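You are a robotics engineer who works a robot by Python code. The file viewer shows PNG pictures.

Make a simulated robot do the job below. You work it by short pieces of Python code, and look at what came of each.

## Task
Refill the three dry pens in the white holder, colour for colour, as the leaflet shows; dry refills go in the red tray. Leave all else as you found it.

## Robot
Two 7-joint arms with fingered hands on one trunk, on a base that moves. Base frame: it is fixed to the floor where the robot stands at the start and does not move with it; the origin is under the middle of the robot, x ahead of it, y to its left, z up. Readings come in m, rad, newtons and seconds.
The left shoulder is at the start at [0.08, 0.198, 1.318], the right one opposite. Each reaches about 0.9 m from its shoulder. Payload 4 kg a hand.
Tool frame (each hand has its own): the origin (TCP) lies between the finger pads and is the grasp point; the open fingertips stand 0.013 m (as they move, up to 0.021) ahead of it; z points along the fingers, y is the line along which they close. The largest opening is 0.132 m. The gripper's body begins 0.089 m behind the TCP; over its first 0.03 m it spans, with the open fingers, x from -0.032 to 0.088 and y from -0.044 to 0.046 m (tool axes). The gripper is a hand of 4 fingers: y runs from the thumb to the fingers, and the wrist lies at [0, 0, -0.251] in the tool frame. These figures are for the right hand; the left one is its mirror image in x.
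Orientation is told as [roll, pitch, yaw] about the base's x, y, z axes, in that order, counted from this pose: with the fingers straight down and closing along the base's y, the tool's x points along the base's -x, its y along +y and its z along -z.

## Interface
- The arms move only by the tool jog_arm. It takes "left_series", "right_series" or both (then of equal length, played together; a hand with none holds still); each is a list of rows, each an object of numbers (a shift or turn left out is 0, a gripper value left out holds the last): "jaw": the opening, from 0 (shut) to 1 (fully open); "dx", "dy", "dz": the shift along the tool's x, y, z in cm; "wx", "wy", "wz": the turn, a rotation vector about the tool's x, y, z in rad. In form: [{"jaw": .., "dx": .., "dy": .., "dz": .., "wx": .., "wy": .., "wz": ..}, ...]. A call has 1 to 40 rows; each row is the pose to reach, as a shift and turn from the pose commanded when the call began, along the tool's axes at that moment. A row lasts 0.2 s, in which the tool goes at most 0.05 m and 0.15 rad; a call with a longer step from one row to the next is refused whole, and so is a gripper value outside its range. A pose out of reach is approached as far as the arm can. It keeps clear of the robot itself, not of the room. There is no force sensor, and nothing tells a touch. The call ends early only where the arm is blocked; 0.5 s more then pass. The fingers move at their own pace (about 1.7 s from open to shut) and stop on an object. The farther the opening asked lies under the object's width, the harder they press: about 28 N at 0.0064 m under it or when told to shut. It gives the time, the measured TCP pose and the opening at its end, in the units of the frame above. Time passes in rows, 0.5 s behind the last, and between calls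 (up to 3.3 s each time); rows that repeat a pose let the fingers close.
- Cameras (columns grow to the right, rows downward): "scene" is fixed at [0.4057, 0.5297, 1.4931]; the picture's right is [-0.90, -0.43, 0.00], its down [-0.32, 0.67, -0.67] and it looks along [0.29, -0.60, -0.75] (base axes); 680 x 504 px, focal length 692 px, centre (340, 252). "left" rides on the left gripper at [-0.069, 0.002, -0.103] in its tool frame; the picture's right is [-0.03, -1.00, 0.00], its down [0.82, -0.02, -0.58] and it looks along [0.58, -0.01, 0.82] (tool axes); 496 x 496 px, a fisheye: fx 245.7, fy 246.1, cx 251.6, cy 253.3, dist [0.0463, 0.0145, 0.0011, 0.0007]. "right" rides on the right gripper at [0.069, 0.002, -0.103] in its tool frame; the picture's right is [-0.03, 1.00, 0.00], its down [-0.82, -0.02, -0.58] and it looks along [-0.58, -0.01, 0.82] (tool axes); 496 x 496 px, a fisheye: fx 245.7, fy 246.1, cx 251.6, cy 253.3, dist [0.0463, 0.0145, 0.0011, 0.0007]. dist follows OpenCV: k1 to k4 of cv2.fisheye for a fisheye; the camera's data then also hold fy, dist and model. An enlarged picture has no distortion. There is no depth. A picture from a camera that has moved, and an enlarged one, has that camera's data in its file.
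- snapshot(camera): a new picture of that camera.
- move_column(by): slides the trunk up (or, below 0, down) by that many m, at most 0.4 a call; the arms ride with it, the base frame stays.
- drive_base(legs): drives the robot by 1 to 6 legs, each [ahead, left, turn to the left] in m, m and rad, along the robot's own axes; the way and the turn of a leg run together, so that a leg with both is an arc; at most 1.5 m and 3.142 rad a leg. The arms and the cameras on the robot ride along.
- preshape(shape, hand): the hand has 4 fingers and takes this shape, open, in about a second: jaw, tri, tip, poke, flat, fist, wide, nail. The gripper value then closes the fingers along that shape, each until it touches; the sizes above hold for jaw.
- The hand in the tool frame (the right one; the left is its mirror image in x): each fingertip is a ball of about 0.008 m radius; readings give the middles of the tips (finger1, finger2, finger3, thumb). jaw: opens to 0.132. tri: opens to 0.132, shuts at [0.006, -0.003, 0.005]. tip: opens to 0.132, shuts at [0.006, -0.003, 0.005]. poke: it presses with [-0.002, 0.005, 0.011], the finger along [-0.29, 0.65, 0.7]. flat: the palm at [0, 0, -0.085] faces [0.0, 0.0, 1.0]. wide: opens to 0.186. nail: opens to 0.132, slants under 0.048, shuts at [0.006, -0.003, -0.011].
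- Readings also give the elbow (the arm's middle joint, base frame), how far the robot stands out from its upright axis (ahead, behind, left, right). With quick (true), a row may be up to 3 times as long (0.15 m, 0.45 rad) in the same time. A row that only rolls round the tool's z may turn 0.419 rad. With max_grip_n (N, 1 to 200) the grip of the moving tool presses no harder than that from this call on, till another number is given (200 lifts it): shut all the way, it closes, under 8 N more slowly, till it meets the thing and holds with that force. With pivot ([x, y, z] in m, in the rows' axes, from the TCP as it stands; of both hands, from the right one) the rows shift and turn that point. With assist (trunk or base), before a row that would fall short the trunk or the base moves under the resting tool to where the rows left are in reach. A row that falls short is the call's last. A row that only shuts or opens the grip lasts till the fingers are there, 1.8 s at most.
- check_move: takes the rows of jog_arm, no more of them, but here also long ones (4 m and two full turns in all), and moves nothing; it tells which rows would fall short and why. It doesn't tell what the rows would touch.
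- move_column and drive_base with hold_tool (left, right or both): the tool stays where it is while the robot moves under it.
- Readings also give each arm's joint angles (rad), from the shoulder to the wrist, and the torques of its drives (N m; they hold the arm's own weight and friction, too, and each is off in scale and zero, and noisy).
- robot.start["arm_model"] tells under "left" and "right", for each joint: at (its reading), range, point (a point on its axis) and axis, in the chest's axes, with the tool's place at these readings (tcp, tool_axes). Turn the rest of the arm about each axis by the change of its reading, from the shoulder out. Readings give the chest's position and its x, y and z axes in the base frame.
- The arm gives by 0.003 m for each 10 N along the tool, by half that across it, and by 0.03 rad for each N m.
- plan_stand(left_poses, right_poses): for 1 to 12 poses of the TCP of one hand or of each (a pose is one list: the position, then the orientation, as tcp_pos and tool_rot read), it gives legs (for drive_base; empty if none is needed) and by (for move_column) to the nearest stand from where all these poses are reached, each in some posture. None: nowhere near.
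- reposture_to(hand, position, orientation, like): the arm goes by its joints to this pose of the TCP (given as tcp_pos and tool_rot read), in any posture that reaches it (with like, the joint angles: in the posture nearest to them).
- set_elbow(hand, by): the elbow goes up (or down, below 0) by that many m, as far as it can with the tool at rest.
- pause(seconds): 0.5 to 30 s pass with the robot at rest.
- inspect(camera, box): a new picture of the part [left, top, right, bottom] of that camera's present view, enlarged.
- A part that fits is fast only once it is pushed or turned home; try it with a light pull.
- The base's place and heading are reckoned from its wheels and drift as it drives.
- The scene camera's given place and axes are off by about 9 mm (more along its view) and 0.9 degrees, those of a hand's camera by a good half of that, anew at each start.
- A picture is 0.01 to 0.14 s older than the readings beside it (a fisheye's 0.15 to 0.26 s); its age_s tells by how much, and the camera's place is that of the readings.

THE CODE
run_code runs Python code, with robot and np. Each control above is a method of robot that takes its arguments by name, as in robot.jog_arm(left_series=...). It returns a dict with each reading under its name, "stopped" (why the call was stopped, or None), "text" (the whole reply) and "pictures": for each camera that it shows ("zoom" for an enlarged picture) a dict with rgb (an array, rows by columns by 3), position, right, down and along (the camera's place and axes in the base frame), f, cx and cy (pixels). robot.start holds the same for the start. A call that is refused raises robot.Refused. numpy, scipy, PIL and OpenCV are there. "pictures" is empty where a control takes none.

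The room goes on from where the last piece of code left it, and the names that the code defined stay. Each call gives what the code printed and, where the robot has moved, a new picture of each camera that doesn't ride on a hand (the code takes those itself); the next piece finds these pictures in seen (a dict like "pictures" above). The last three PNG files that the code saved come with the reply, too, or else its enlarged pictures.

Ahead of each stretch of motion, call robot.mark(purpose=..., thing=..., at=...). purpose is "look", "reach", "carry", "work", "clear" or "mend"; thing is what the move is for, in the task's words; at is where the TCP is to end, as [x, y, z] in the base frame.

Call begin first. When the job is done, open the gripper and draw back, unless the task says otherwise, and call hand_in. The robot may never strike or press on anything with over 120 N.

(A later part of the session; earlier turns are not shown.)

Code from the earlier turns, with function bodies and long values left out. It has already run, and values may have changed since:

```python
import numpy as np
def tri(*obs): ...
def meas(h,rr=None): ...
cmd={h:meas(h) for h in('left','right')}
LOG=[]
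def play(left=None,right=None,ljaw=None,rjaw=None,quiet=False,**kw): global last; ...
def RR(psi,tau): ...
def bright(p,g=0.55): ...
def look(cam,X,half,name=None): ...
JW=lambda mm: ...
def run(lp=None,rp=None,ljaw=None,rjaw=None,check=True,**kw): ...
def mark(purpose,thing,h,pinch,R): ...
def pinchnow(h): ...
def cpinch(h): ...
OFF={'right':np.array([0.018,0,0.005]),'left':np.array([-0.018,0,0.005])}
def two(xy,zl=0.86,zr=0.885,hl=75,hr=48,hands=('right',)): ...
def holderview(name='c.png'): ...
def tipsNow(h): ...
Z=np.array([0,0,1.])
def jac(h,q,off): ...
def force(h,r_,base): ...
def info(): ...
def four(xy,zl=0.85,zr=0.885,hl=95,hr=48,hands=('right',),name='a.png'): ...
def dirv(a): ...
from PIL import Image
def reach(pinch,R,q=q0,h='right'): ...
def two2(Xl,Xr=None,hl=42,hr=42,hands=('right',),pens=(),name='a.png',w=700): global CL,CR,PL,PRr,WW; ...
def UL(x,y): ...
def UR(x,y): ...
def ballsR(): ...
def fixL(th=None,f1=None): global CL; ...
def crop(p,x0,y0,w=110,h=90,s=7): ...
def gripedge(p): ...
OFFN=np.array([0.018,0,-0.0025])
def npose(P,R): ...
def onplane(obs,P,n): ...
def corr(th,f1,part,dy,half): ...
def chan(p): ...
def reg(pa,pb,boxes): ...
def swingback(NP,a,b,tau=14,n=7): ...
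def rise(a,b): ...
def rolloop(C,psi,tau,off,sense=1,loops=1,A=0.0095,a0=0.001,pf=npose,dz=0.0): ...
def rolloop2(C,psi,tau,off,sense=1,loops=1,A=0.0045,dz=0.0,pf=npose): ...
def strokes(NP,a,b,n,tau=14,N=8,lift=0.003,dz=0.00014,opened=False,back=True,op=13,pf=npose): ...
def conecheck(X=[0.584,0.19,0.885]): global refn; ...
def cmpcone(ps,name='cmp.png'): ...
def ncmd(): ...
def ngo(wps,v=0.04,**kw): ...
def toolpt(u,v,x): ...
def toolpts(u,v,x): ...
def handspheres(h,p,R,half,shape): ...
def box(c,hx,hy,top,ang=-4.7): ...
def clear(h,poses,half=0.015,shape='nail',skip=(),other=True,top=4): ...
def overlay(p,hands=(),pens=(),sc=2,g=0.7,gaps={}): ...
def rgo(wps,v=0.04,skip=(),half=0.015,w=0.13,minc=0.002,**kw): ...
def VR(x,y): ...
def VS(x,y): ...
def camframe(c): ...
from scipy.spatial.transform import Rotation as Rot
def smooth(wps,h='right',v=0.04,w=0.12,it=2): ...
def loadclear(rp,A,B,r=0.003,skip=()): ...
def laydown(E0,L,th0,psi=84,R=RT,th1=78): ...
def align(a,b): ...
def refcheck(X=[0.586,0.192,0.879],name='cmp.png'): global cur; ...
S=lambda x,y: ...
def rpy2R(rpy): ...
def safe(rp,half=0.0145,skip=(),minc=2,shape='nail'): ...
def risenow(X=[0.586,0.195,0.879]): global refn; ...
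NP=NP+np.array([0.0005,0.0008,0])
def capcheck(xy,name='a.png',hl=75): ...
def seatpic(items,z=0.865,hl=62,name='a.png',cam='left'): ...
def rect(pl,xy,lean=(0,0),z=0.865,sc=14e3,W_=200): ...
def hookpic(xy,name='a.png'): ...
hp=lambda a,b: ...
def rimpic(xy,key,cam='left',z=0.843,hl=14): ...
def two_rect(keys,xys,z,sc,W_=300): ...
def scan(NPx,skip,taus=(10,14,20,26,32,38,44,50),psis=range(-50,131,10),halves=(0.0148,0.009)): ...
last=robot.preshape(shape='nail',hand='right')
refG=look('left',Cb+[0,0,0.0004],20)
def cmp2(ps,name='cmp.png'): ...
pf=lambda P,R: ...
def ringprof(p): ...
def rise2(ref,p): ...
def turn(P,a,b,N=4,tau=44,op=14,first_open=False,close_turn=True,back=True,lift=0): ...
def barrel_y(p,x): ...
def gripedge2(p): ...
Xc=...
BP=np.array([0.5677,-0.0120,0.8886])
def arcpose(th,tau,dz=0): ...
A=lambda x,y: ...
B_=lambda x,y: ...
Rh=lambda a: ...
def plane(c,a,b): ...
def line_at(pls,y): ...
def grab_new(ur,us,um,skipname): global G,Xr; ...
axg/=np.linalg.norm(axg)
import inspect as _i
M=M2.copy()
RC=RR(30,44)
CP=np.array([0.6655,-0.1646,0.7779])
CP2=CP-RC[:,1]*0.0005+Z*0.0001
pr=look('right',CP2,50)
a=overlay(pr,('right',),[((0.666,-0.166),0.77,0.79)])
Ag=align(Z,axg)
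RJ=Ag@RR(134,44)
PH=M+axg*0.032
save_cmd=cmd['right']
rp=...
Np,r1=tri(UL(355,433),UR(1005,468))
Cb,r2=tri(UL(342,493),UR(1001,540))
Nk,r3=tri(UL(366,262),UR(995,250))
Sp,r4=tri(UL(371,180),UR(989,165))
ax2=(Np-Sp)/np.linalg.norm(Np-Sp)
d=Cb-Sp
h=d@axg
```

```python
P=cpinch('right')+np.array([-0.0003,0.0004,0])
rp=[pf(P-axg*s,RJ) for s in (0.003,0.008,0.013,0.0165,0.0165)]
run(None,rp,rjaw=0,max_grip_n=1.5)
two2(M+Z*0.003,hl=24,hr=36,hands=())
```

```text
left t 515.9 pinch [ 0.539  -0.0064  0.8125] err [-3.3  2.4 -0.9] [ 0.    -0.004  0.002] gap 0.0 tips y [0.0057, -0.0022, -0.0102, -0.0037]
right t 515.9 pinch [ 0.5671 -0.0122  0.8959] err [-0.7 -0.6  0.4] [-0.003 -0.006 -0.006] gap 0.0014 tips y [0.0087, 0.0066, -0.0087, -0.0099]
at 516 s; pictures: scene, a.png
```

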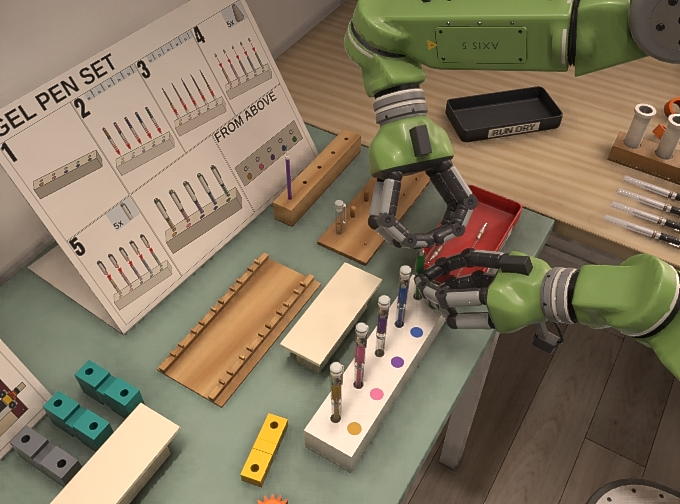

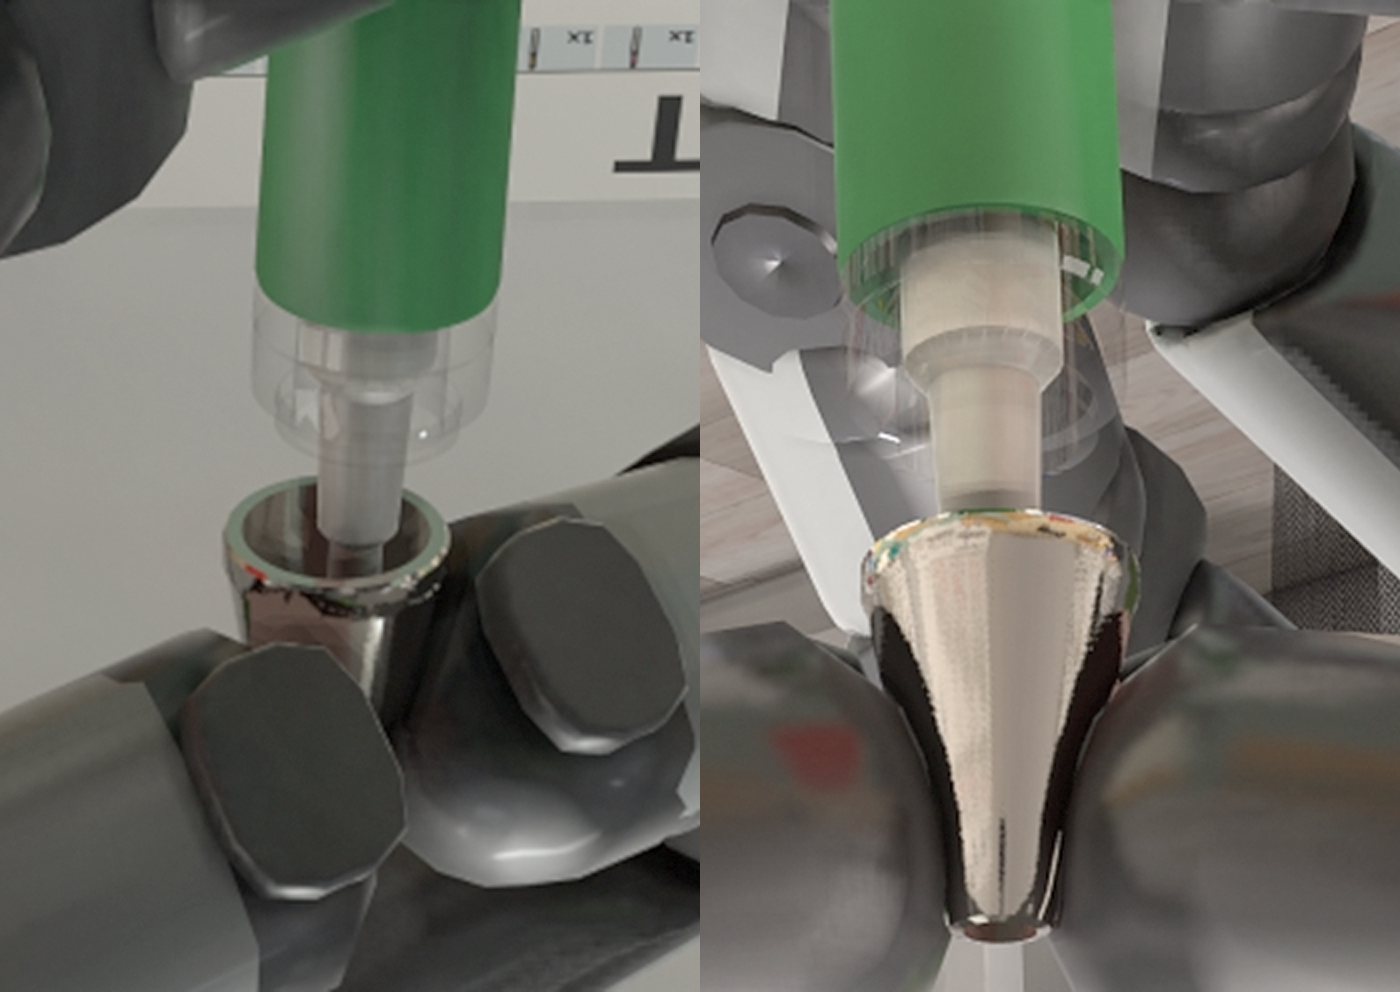

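```python
Cb,r2=tri(UL(336,532),UR(1000,565));Sp,r4=tri(UL(366,420),UR(988,425))
d=Cb-Sp;h=d@axg;lat=d-h*axg;print(Cb,Sp,r2,r4,h,lat)
P=cpinch('right')-np.clip(lat,-0.0009,0.0009)
rp=[pf(P-axg*s,RJ) for s in (0.0008,0.0022,0.0036,0.0036)]
run(None,rp,rjaw=0,max_grip_n=1.5)
two2(M+Z*0.003,hl=24,hr=36,hands=())
p1=look('left',Xc,20);print(rise2(refG,p1));info()
```

```text
[ 0.571  -0.0125  0.8864] [ 0.57   -0.0112  0.8808] [0.0004, 0.0004] [0.0004, 0.0004] 0.00563140980617346 [ 0.0007 -0.0011 -0.0001]
left t 517.4 pinch [ 0.539  -0.0065  0.8126] err [-3.3  2.3 -0.8] [ 0.    -0.004  0.002] gap 0.0 tips y [0.0057, -0.0022, -0.0102, -0.0037]
right t 517.4 pinch [ 0.567  -0.0111  0.8929] err [-0.2 -0.6  0.8] [-0.006 -0.006  0.004] gap 0.0012 tips y [0.0084, 0.0066, -0.0087, -0.0088]
(1.84, np.float64(0.65))
tips [  5.7   5.8  -2.2   1.1 -10.2   7.   -3.7   5. ] [  8.4 -10.4   6.6 -10.4  -8.7 -12.6  -8.8 -11. ]
F L [ 5.9 -1.   1.4] R [-2.1 -4.2  8.5]
[ 0.5393 -0.0058  0.8132] [ 0.5666 -0.0107  0.8933]
at 517 s; pictures: scene, a.png
```

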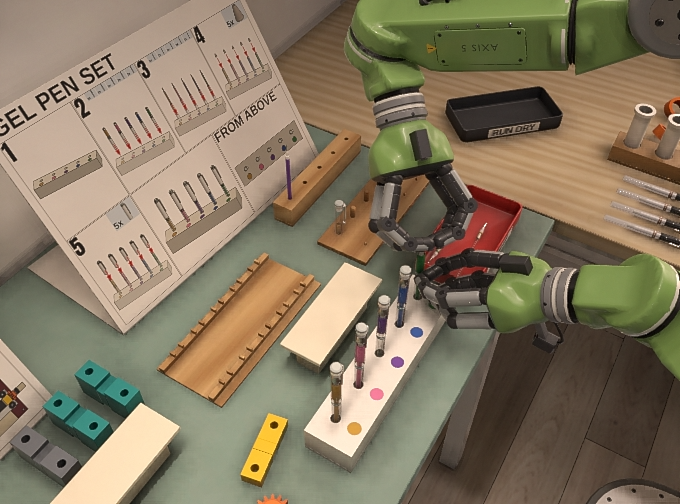

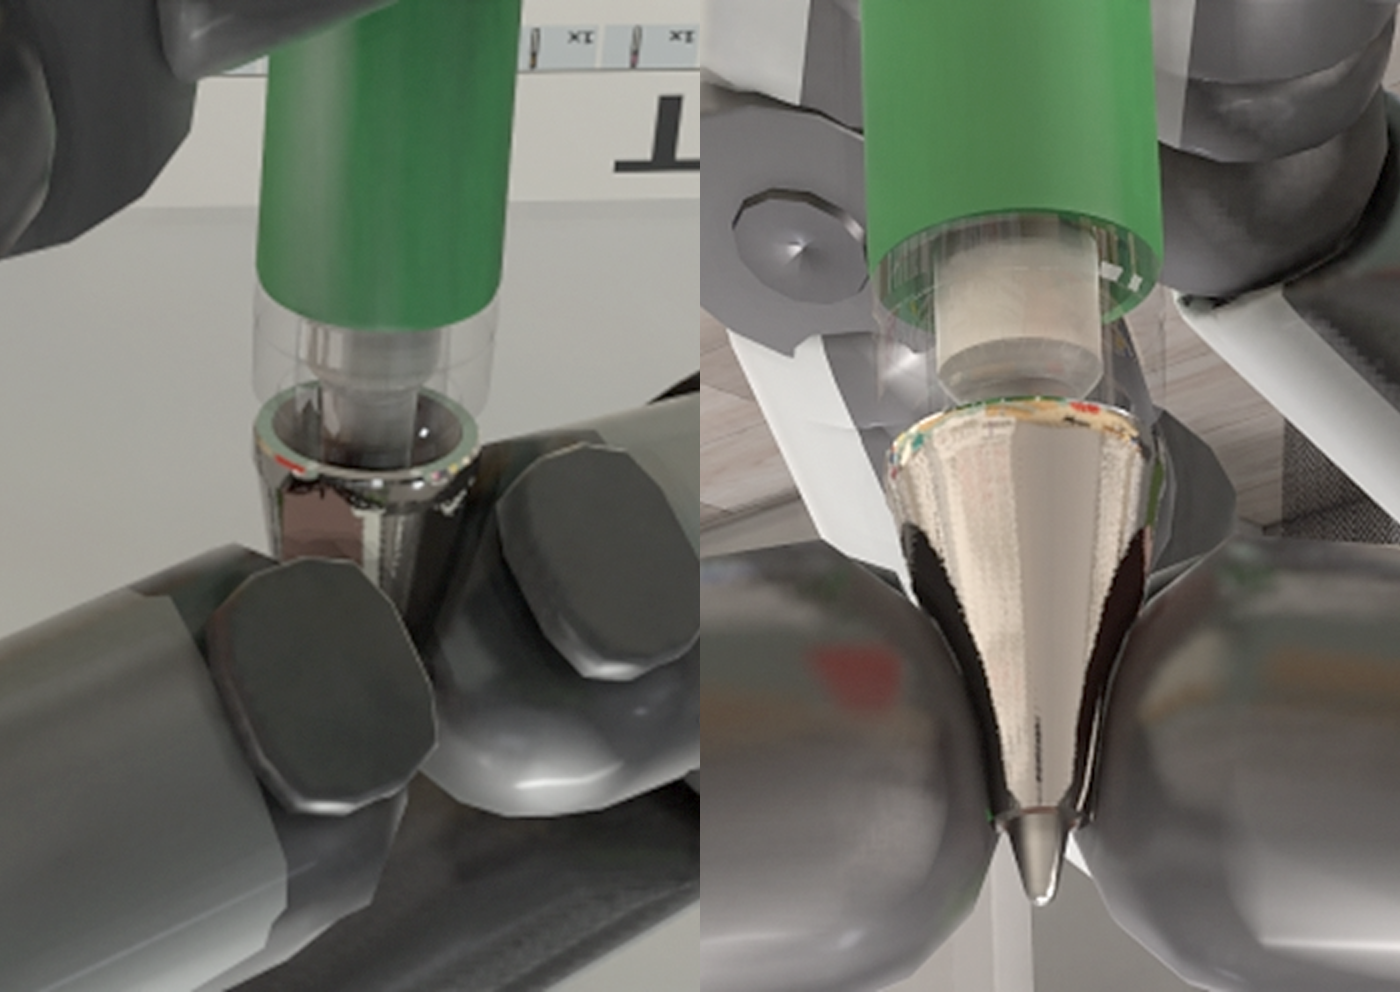

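```python
print(BP,cpinch('right'),NP if 'NP' in globals() else None)
print(pinchnow('right'),meas('right')[0]+meas('right')[1]@OFF['right'])
print(barrel_y(p1,0.569),barrel_y(refG,0.569))
```

```text
[ 0.5677 -0.012   0.8886] [ 0.5671 -0.0105  0.8919] [0.5861 0.1938 0.8806]
[ 0.5666 -0.0107  0.8933] [ 0.567  -0.0111  0.8929]
-0.010865072534335937 -0.006531619233417449
at 517 s; pictures: none, as the robot has not moved
```

```python
def turn2(P,a,b,N=5,A=np.eye(3),tau=44,op=14,dz=0.0,P2=None,back=True,n=1,Pa=None):
    """n strokes a->b about the axis A@Z through P; dz: travel per stroke"""
    ax=A@Z;k=int(np.ceil(abs(b-a)/8.5));rp=[];jw=[]
    for s in range(n):
        Ps=P+ax*dz*s
        S0=Pa if (Pa is not None and s==0) else Ps
        rp+=[pf(S0,A@RR(a,tau))]+[pf(S0+(Ps+ax*dz-S0)*i/k,A@RR(a+(b-a)*i/k,tau)) for i in range(1,k+1)];jw+=[0]*(k+1)
        if back or s<n-1:
            Pe=Ps+ax*dz;Pn=Pe if P2 is None else P2
            rp+=[rp[-1]]+[pf(Pe+(Pn-Pe)*i/k,A@RR(b+(a-b)*i/k,tau)) for i in range(1,k+1)];jw+=[JW(op)]*(k+1)
    for i in range(0,len(rp),40): play(None,rp[i:i+40],None,jw[i:i+40],quiet=True,max_grip_n=N)
BP=np.array([0.5678,-0.0115,0.8884])
mark('work','green pen cone','right',BP,RJ)
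turn2(np.array([0.5678,-0.0114,0.8914]),134,46,N=4,A=Ag,dz=-0.0005,P2=BP,Pa=cpinch('right'))
two2(M+Z*0.003,hl=24,hr=36,hands=())
p1=look('left',Xc,20);print(rise2(refG,p1),barrel_y(p1,0.569));info()
```

```text
(1.64, np.float64(0.66)) -0.010695499253944406
tips [  5.7   5.8  -2.2   1.1 -10.2   7.   -2.5   4.1] [ 14.9  -9.9  15.7 -10.8 -14.7 -11.  -14.5 -10.1]
F L [ 5.1 -1.7  0.8] R [-1.7 -3.6  8.1]
[ 0.5393 -0.0056  0.813 ] [ 0.5696 -0.0098  0.8886]
at 524 s; pictures: scene, a.png
```

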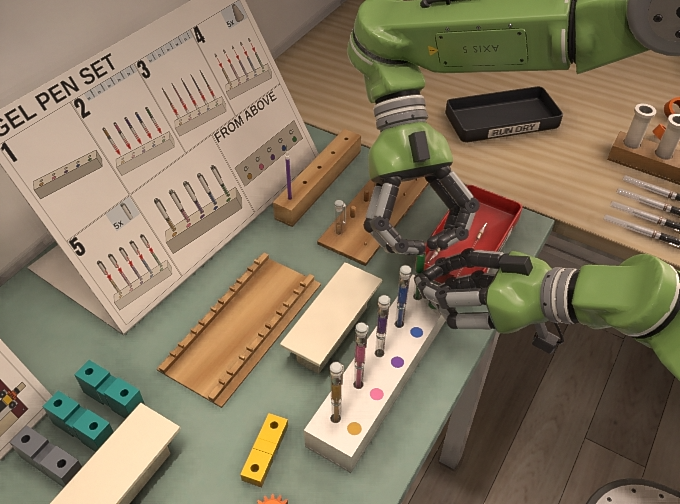

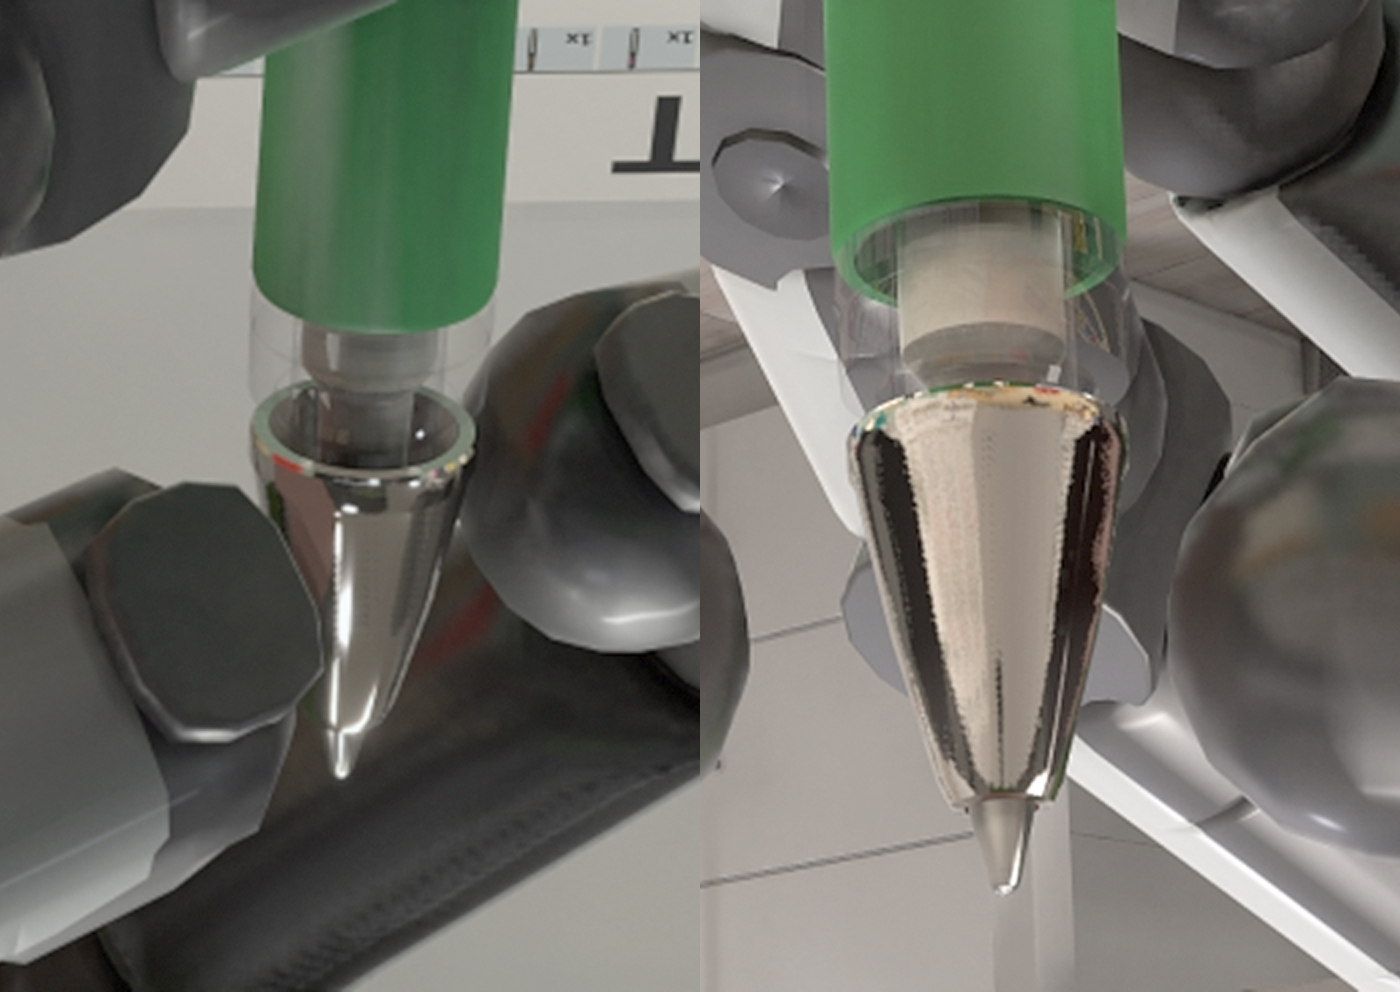

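```python
BP=np.array([0.5675,-0.0118,0.8882])
turn2(BP,134,46,N=5,A=Ag,dz=-0.0002,n=4)
BP=cpinch('right')
two2(M+Z*0.003,hl=24,hr=36,hands=())
p1=look('left',Xc,20);print(rise2(refG,p1),barrel_y(p1,0.569));info();print(last['time'])
```

```text
(1.0, np.float64(0.63)) -0.011608556057990924
tips [  6.5   7.   -2.2   1.1 -10.2   7.   -0.8   2. ] [ 14.2 -10.8  14.5 -10.6 -13.9 -11.6 -14.6 -11.6]
F L [ 5.5 -1.6  0.5] R [-0.9 -3.1  6.4]
[ 0.5391 -0.0061  0.8126] [ 0.5663 -0.01    0.8878]
551.0
at 551 s; pictures: scene, a.png
```

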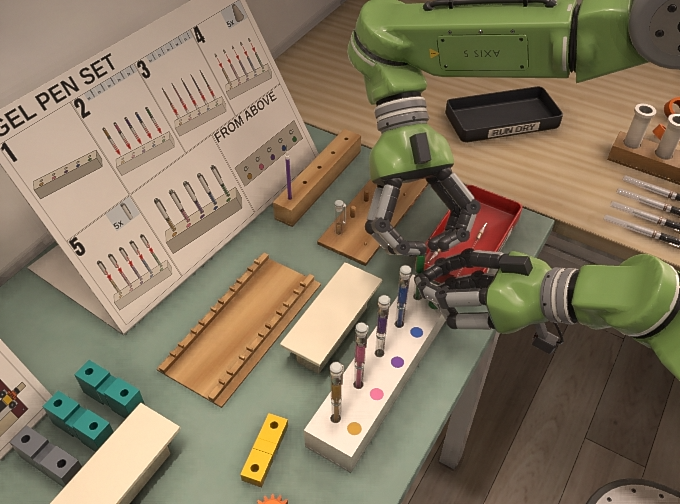

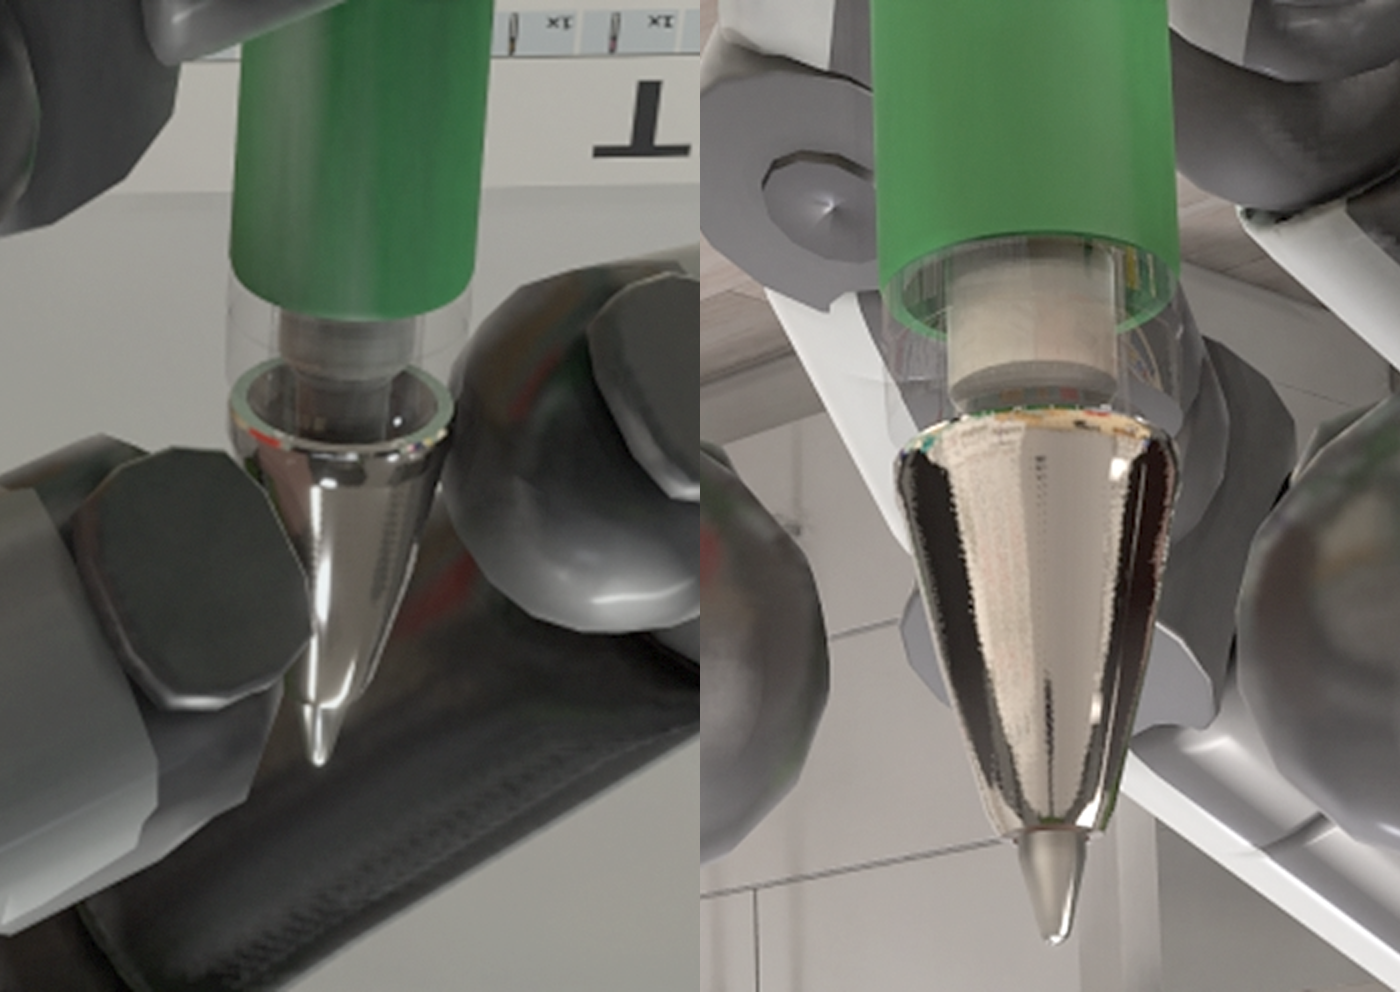

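```python
BP=BP+np.array([0.0001,-0.0003,0])
turn2(BP,134,46,N=5,A=Ag,dz=-0.00017,n=4)
BP=cpinch('right')
two2(M+Z*0.003,hl=24,hr=36,hands=())
p1=look('left',Xc,20);print(rise2(refG,p1),barrel_y(p1,0.569));info();print(last['time'])
```

```text
(0.49, np.float64(0.62)) -0.01168041266949657
tips [  6.5   7.   -3.1   0.9 -10.2   7.   -0.8   2. ] [ 14.5 -12.   15.2 -11.  -15.2 -10.2 -14.8 -11. ]
F L [ 6.8 -2.9 -0.4] R [-1.4 -3.5  7.6]
[ 0.5392 -0.0059  0.8125] [ 0.5662 -0.0107  0.8867]
577.7
at 578 s; pictures: scene, a.png
```

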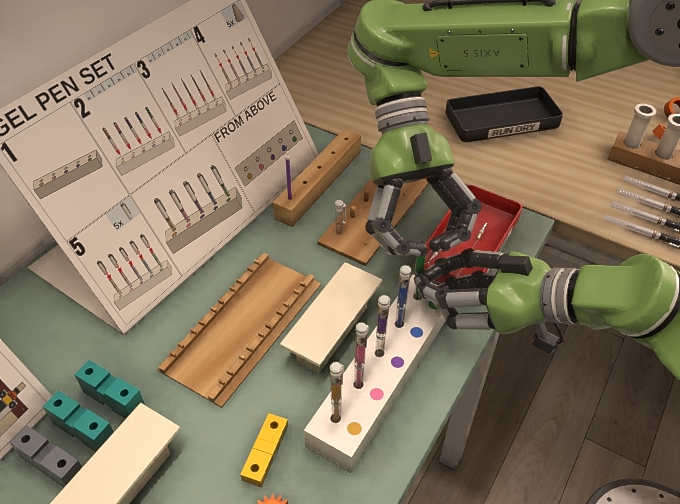

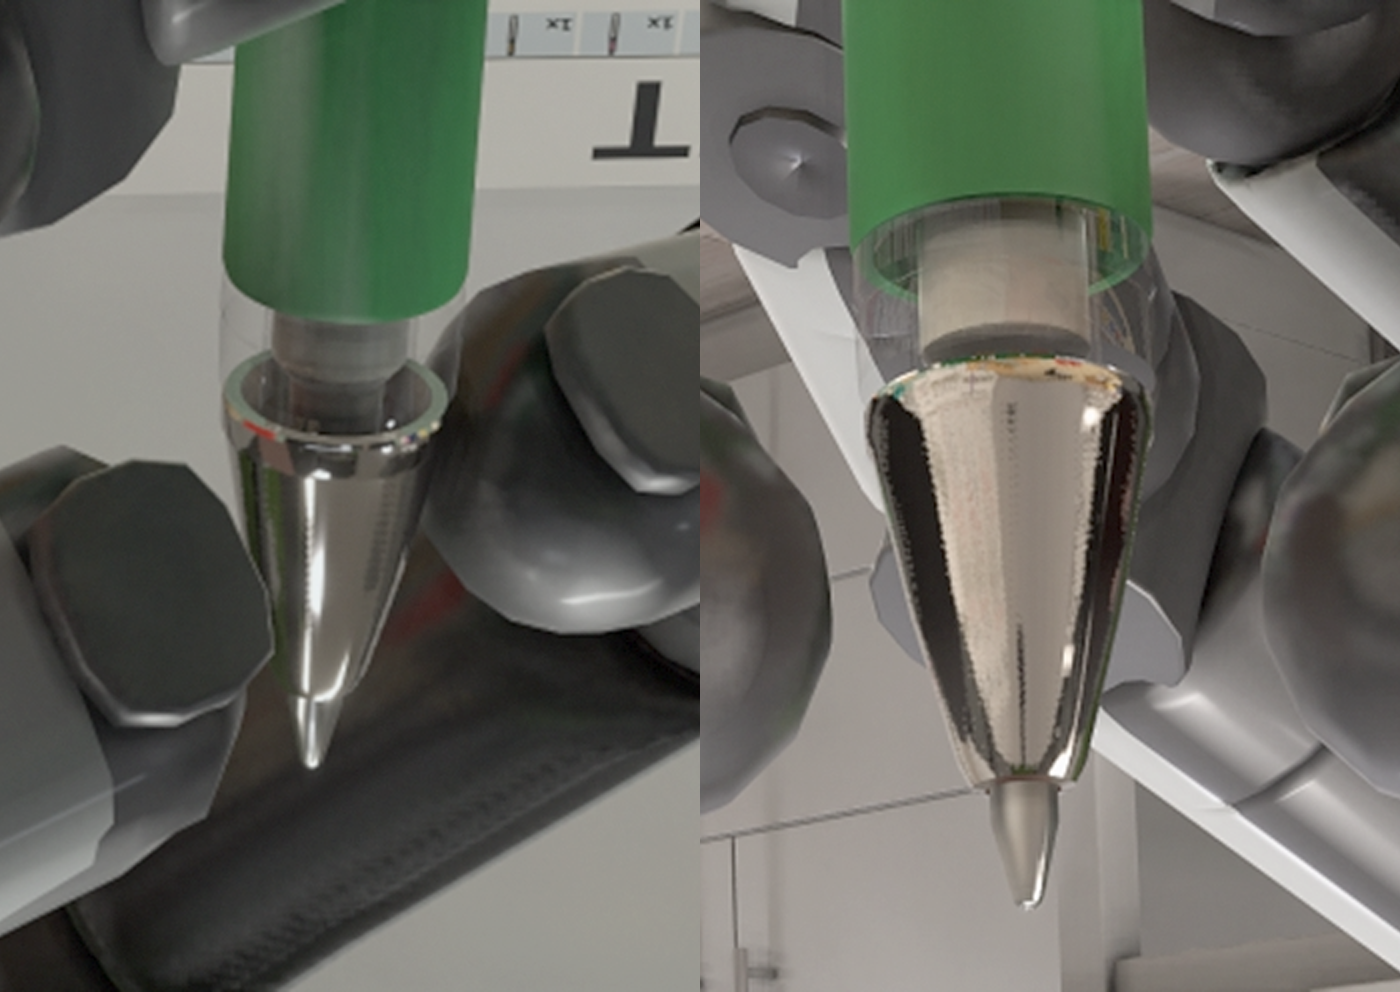

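```python
print(OFFN)
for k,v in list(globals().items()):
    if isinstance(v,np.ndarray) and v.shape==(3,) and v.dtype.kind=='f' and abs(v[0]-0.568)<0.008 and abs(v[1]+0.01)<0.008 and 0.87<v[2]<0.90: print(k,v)
print(len(LOG))
# earlier nail grips on this cone, from the log
for i,r in enumerate(LOG):
    try:
        p_=np.array(r['right_tcp_pos']);R_=Rot.from_euler('xyz',r['right_tool_rot']).as_matrix()
    except Exception as e:
        print(list(r.keys()));break
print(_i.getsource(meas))
```

```text
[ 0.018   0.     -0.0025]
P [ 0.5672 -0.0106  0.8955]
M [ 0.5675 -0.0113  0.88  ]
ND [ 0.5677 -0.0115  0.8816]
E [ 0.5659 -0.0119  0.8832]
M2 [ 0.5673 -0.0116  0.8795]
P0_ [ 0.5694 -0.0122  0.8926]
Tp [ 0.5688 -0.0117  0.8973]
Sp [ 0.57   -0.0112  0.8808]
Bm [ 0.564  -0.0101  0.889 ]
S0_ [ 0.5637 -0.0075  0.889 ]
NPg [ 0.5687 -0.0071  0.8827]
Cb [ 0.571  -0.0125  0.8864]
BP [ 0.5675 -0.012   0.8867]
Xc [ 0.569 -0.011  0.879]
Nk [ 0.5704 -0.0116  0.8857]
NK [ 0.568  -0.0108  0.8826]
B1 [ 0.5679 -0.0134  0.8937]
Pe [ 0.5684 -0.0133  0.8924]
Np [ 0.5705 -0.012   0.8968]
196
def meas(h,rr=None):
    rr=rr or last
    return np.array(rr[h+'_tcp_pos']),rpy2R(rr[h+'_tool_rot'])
at 578 s; pictures: none, as the robot has not moved
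```

```python
def nturn(NPx,a,b,N=200,A=np.eye(3),tau=40,fw=0.0012,op=13,back=True,move=False,dz=0):
    O=OFFN-fw*(RR(0,tau).T@dirv(0))
    ps=lambda psi,s=0:(NPx+A@Z*dz*s-A@RR(psi,tau)@O,A@RR(psi,tau))
    k=int(np.ceil(abs(b-a)/8.));rp=[];jw=[]
    if move: rp+=[ps(a),ps(a)];jw+=[JW(op)]*2
    rp+=[ps(a)]+[ps(a+(b-a)*i/k,i/k) for i in range(1,k+1)];jw+=[0]*(k+1)
    if back: rp+=[rp[-1]]+[ps(b+(a-b)*i/k,1) for i in range(1,k+1)];jw+=[JW(op)]*(k+1)
    print(clear('right',rp,0.0148,skip=('green',)))
    play(None,rp,None,jw,quiet=True,max_grip_n=N)
NPt=np.array([0.5677,-0.0115,0.8826])
O=OFFN-0.0012*(RR(0,40).T@dirv(0));R_=Ag@RR(132,40)
rp=[(NPt-R_@O,R_)]*2
print(clear('right',[(NPt-Ag@RR(s,40)@O,Ag@RR(s,40)) for s in range(44,133,8)],0.0148,skip=('green',)))
run(None,rp,rjaw=JW(13))
run(None,rp[:1],rjaw=0,max_grip_n=200,check=False)
two2(M+Z*0.003,hl=24,hr=36,hands=());info()
```

```text
blue 10(idleF0,row 0); blue clip 10(idleF0,row 0); other hand 16(workF0,row 9); purple clip 51(idleF0,row 0)
left t 579.2 pinch [ 0.5392 -0.0059  0.8124] err [-3.1  2.9 -1. ] [ 0.    -0.003  0.003] gap 0.0 tips y [0.0065, -0.0031, -0.0102, -0.0008]
right t 579.2 pinch [ 0.5705 -0.0152  0.8893] err [0.2 0.2 0.5] [-0.     0.003 -0.034] gap 0.0138 tips y [0.0138, 0.014, -0.0135, -0.0148]
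left t 580.3 pinch [ 0.5392 -0.0058  0.8123] err [-3.1  3.  -1.1] [ 0.    -0.003  0.003] gap 0.0 tips y [0.0065, -0.0031, -0.0102, -0.0008]
right t 580.3 pinch [ 0.5704 -0.0155  0.8893] err [ 0.2 -0.1  0.5] [-0.     0.003 -0.036] gap 0.0003 tips y [0.0087, 0.005, -0.005, -0.0101]
tips [  6.5   7.   -3.1   0.9 -10.2   7.   -0.8   2. ] [  8.7 -10.    5.  -12.9  -5.  -12.4 -10.1 -11.1]
F L [ 1.2 -2.5  2.9] R [-1.2 -1.1  6.1]
[ 0.5392 -0.0058  0.8125] [ 0.5707 -0.0143  0.8901]
at 580 s; pictures: scene, a.png
```

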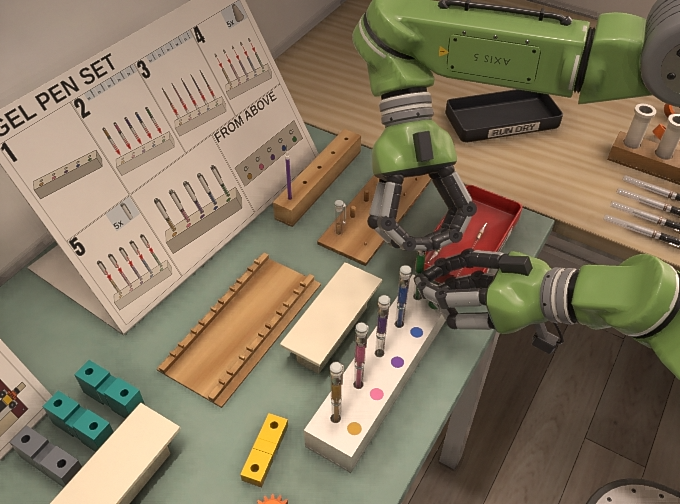

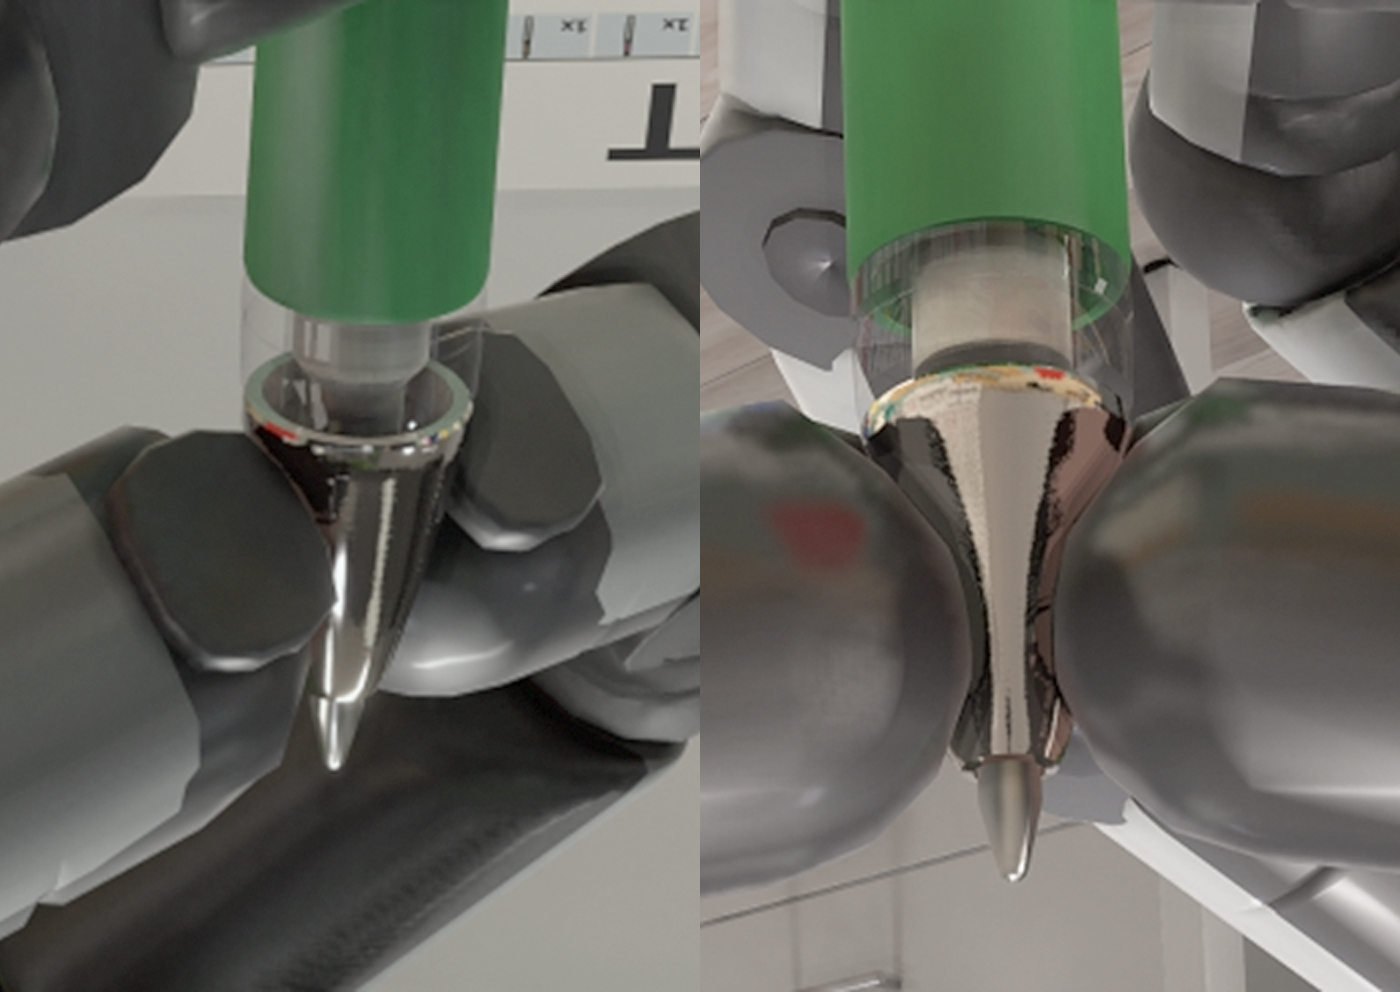

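```python
txt0=look('left',[0.565,-0.009,0.835],40)
nturn(NPt,128,48,A=Ag,dz=-0.0002)
two2(M+Z*0.003,hl=24,hr=36,hands=())
p1=look('left',Xc,20);print(rise2(refG,p1),barrel_y(p1,0.569));info();print(last['time'])
```

```text
blue clip 11(idleF0,row 10); blue 11(idleF0,row 10); other hand 16(workF0,row 20); purple clip 52(idleF0,row 10)
(0.34, np.float64(0.63)) -0.01164068315507251
tips [  6.5   7.   -2.4   1.4 -10.2   7.   -0.8   2. ] [ 15.3 -11.3  13.9 -10.3 -13.5 -10.8 -15.5  -9.8]
F L [ 8.7 -2.6 -1.3] R [-0.6 -3.1  5.9]
[ 0.5391 -0.0059  0.8124] [ 0.5715 -0.0135  0.8883]
586.0
at 586 s; pictures: scene, a.png
```

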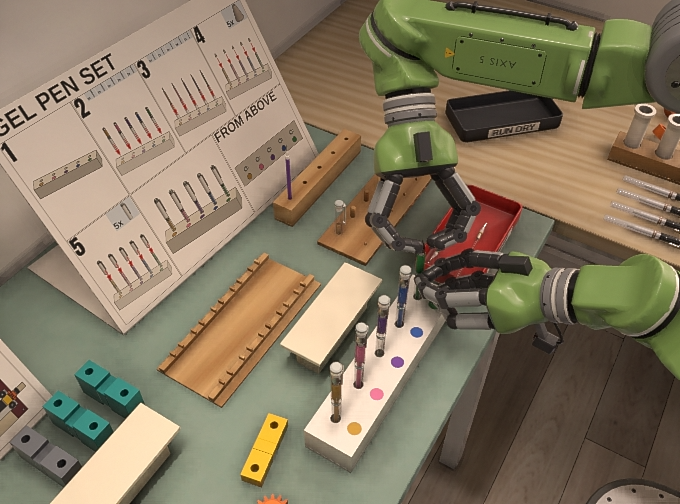

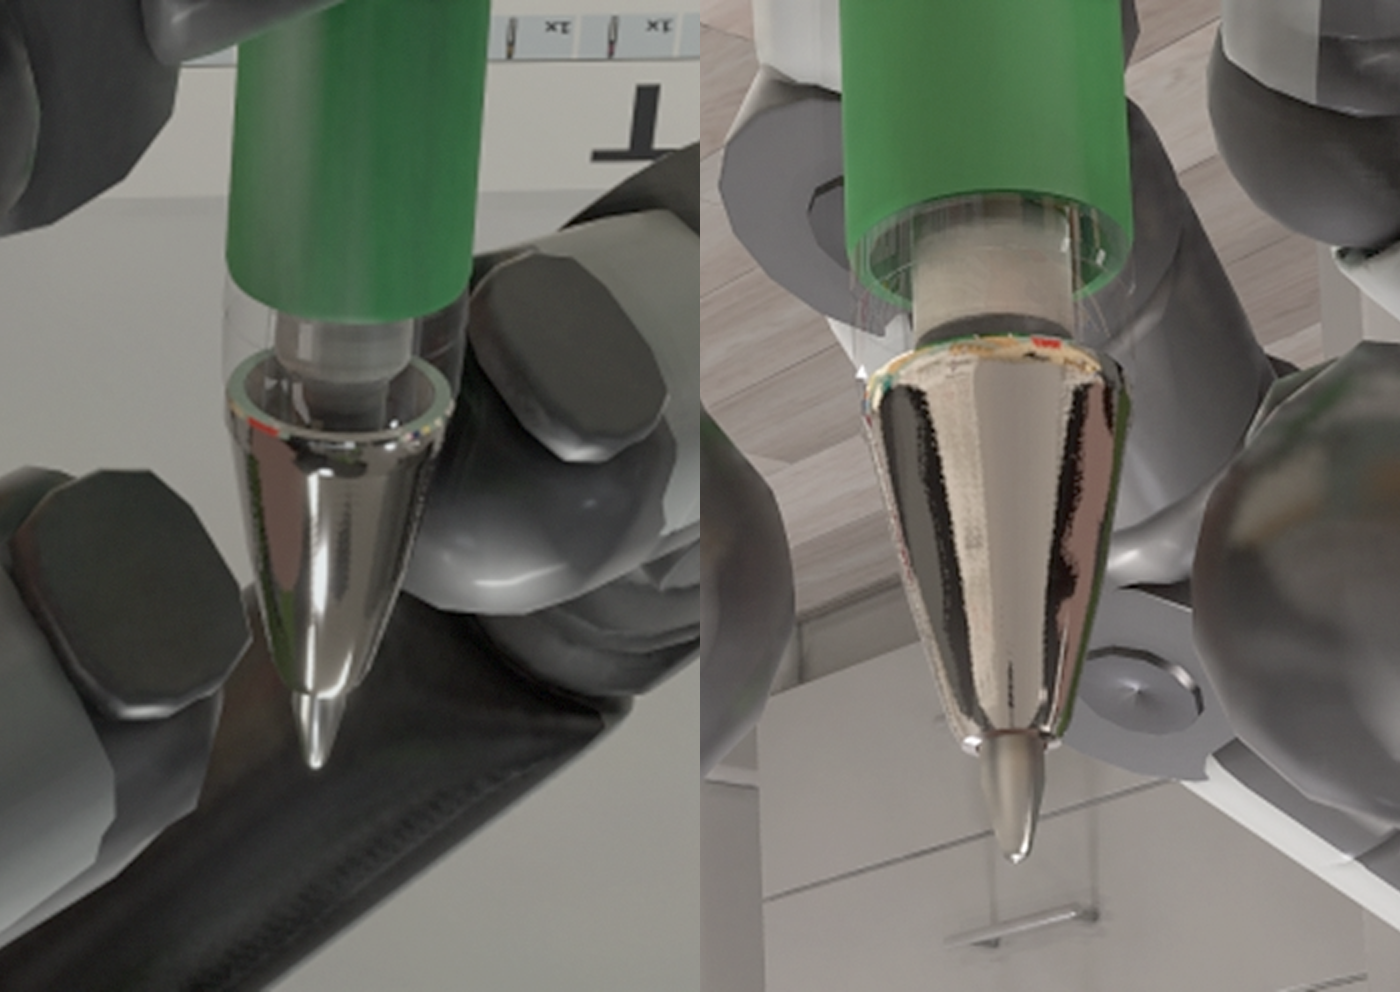

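```python
NPt=NPt-axg*0.0002
tx=[txt0,look('left',[0.565,-0.009,0.835],40)]
for i in range(2):
    nturn(NPt,128,48,A=Ag,dz=-0.0001)
    p1=look('left',Xc,20);print(rise2(refG,p1),barrel_y(p1,0.569));tx.append(look('left',[0.565,-0.009,0.835],40))
info();print(last['time'])
cmp2([refG,p1])
Image.fromarray(np.hstack([bright(t,0.6)[:,120:380] for t in tx])).save('a.png')
```

```text
blue clip 11(idleF0,row 10); blue 11(idleF0,row 10); other hand 16(workF0,row 20); purple clip 52(idleF0,row 10)
(0.12, np.float64(0.59)) -0.011694504025099245
blue clip 11(idleF0,row 10); blue 11(idleF0,row 10); other hand 16(workF0,row 20); purple clip 52(idleF0,row 10)
(0.0, np.float64(0.65)) -0.011573211840509145
tips [  8.6   6.6  -2.4   1.4 -10.2   7.   -0.8   2. ] [ 13.8 -11.   13.9 -10.3 -13.6 -11.3 -13.5 -11.7]
F L [ 8.4 -2.1 -0.6] R [ 0.5 -2.8  4.9]
[ 0.5389 -0.0062  0.8126] [ 0.5703 -0.0134  0.89  ]
598.6
at 599 s; pictures: scene, cmp.png, a.png
```

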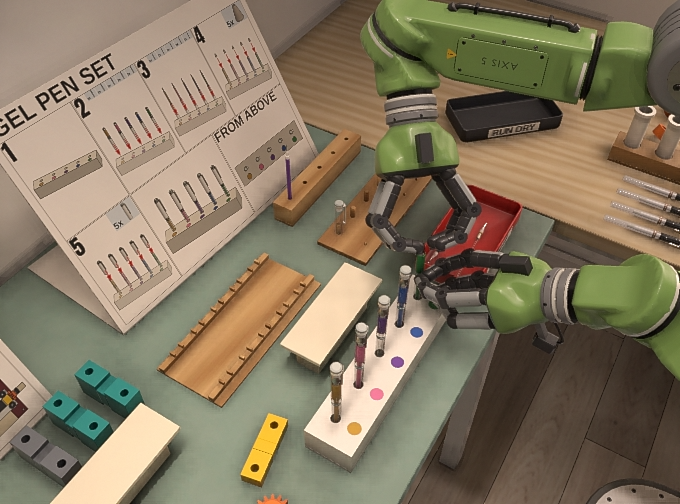

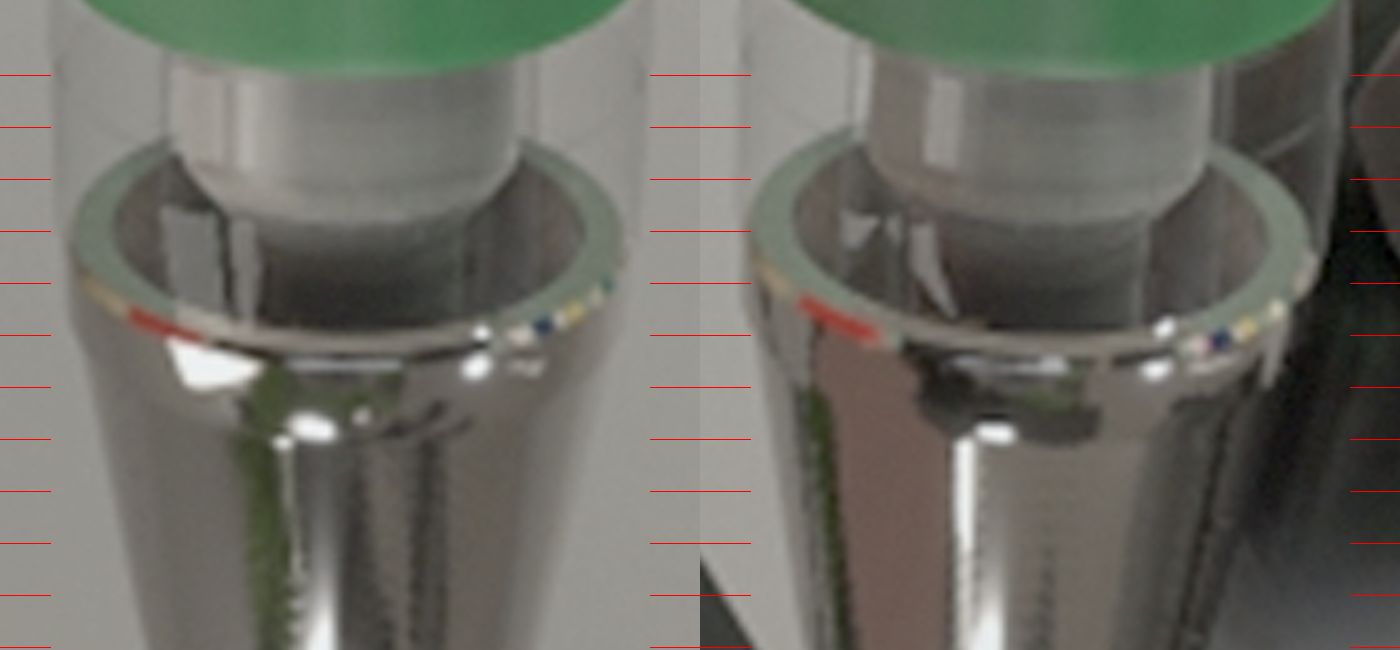

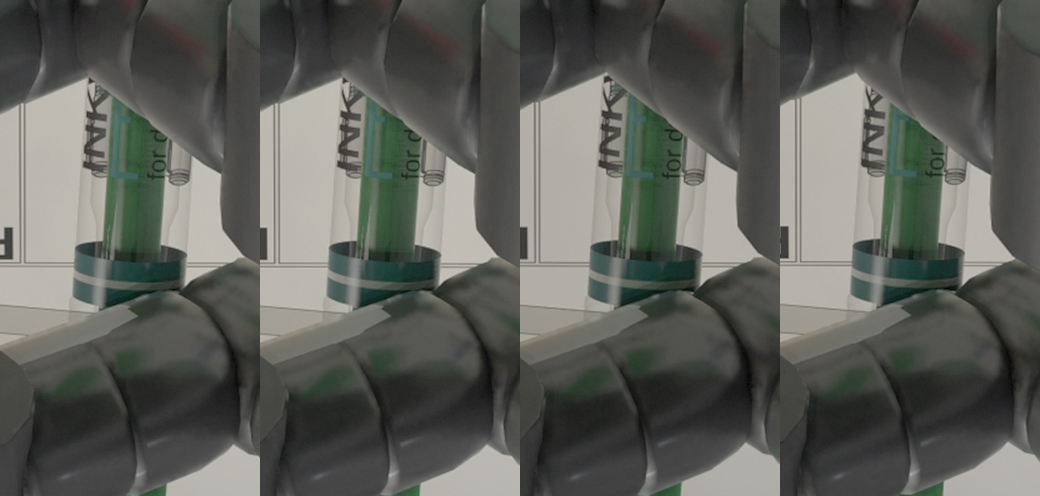

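```python
nturn(NPt-axg*0.0001,128,88,A=Ag,back=False)
p1=look('left',Xc,20);tx.append(look('left',[0.565,-0.009,0.835],40))
two2(M+Z*0.003,hl=24,hr=36,hands=(),name='b.png');info()
run(None,[cmd['right']],rjaw=JW(14),check=False)
p1=look('left',Xc,20);print(rise2(refG,p1),barrel_y(p1,0.569));tx.append(look('left',[0.565,-0.009,0.835],40))
cmp2([refG,p1])
Image.fromarray(np.hstack([bright(t,0.6)[:,120:380] for t in tx[-4:]])).save('a.png')
```

```text
blue clip 12(idleT0,row 0); blue 13(idleT0,row 0); other hand 16(workF0,row 1); purple clip 52(idleT0,row 0)
tips [  8.6   6.6  -3.    0.5 -10.2   7.   -0.1   2.4] [  7.4 -11.6   5.3 -12.1  -4.9 -12.6  -9.3  -9.7]
F L [ 4.  -3.   1.7] R [ 2.7  2.1 -4.6]
[ 0.5389 -0.006   0.8125] [ 0.5673 -0.0173  0.8902]
left t 602.7 pinch [ 0.539  -0.0063  0.8124] err [-3.3  2.5 -1. ] [ 0.001 -0.003  0.003] gap 0.0 tips y [0.0086, -0.003, -0.0102, 0.0002]
right t 602.7 pinch [ 0.5677 -0.0164  0.8893] err [ 0.6 -0.4  0.6] [-0.001 -0.001 -0.034] gap 0.0138 tips y [0.014, 0.0151, -0.0139, -0.0157]
(0.0, np.float64(0.73)) -0.011522482542323518
at 603 s; pictures: scene, b.png, cmp.png, a.png
```

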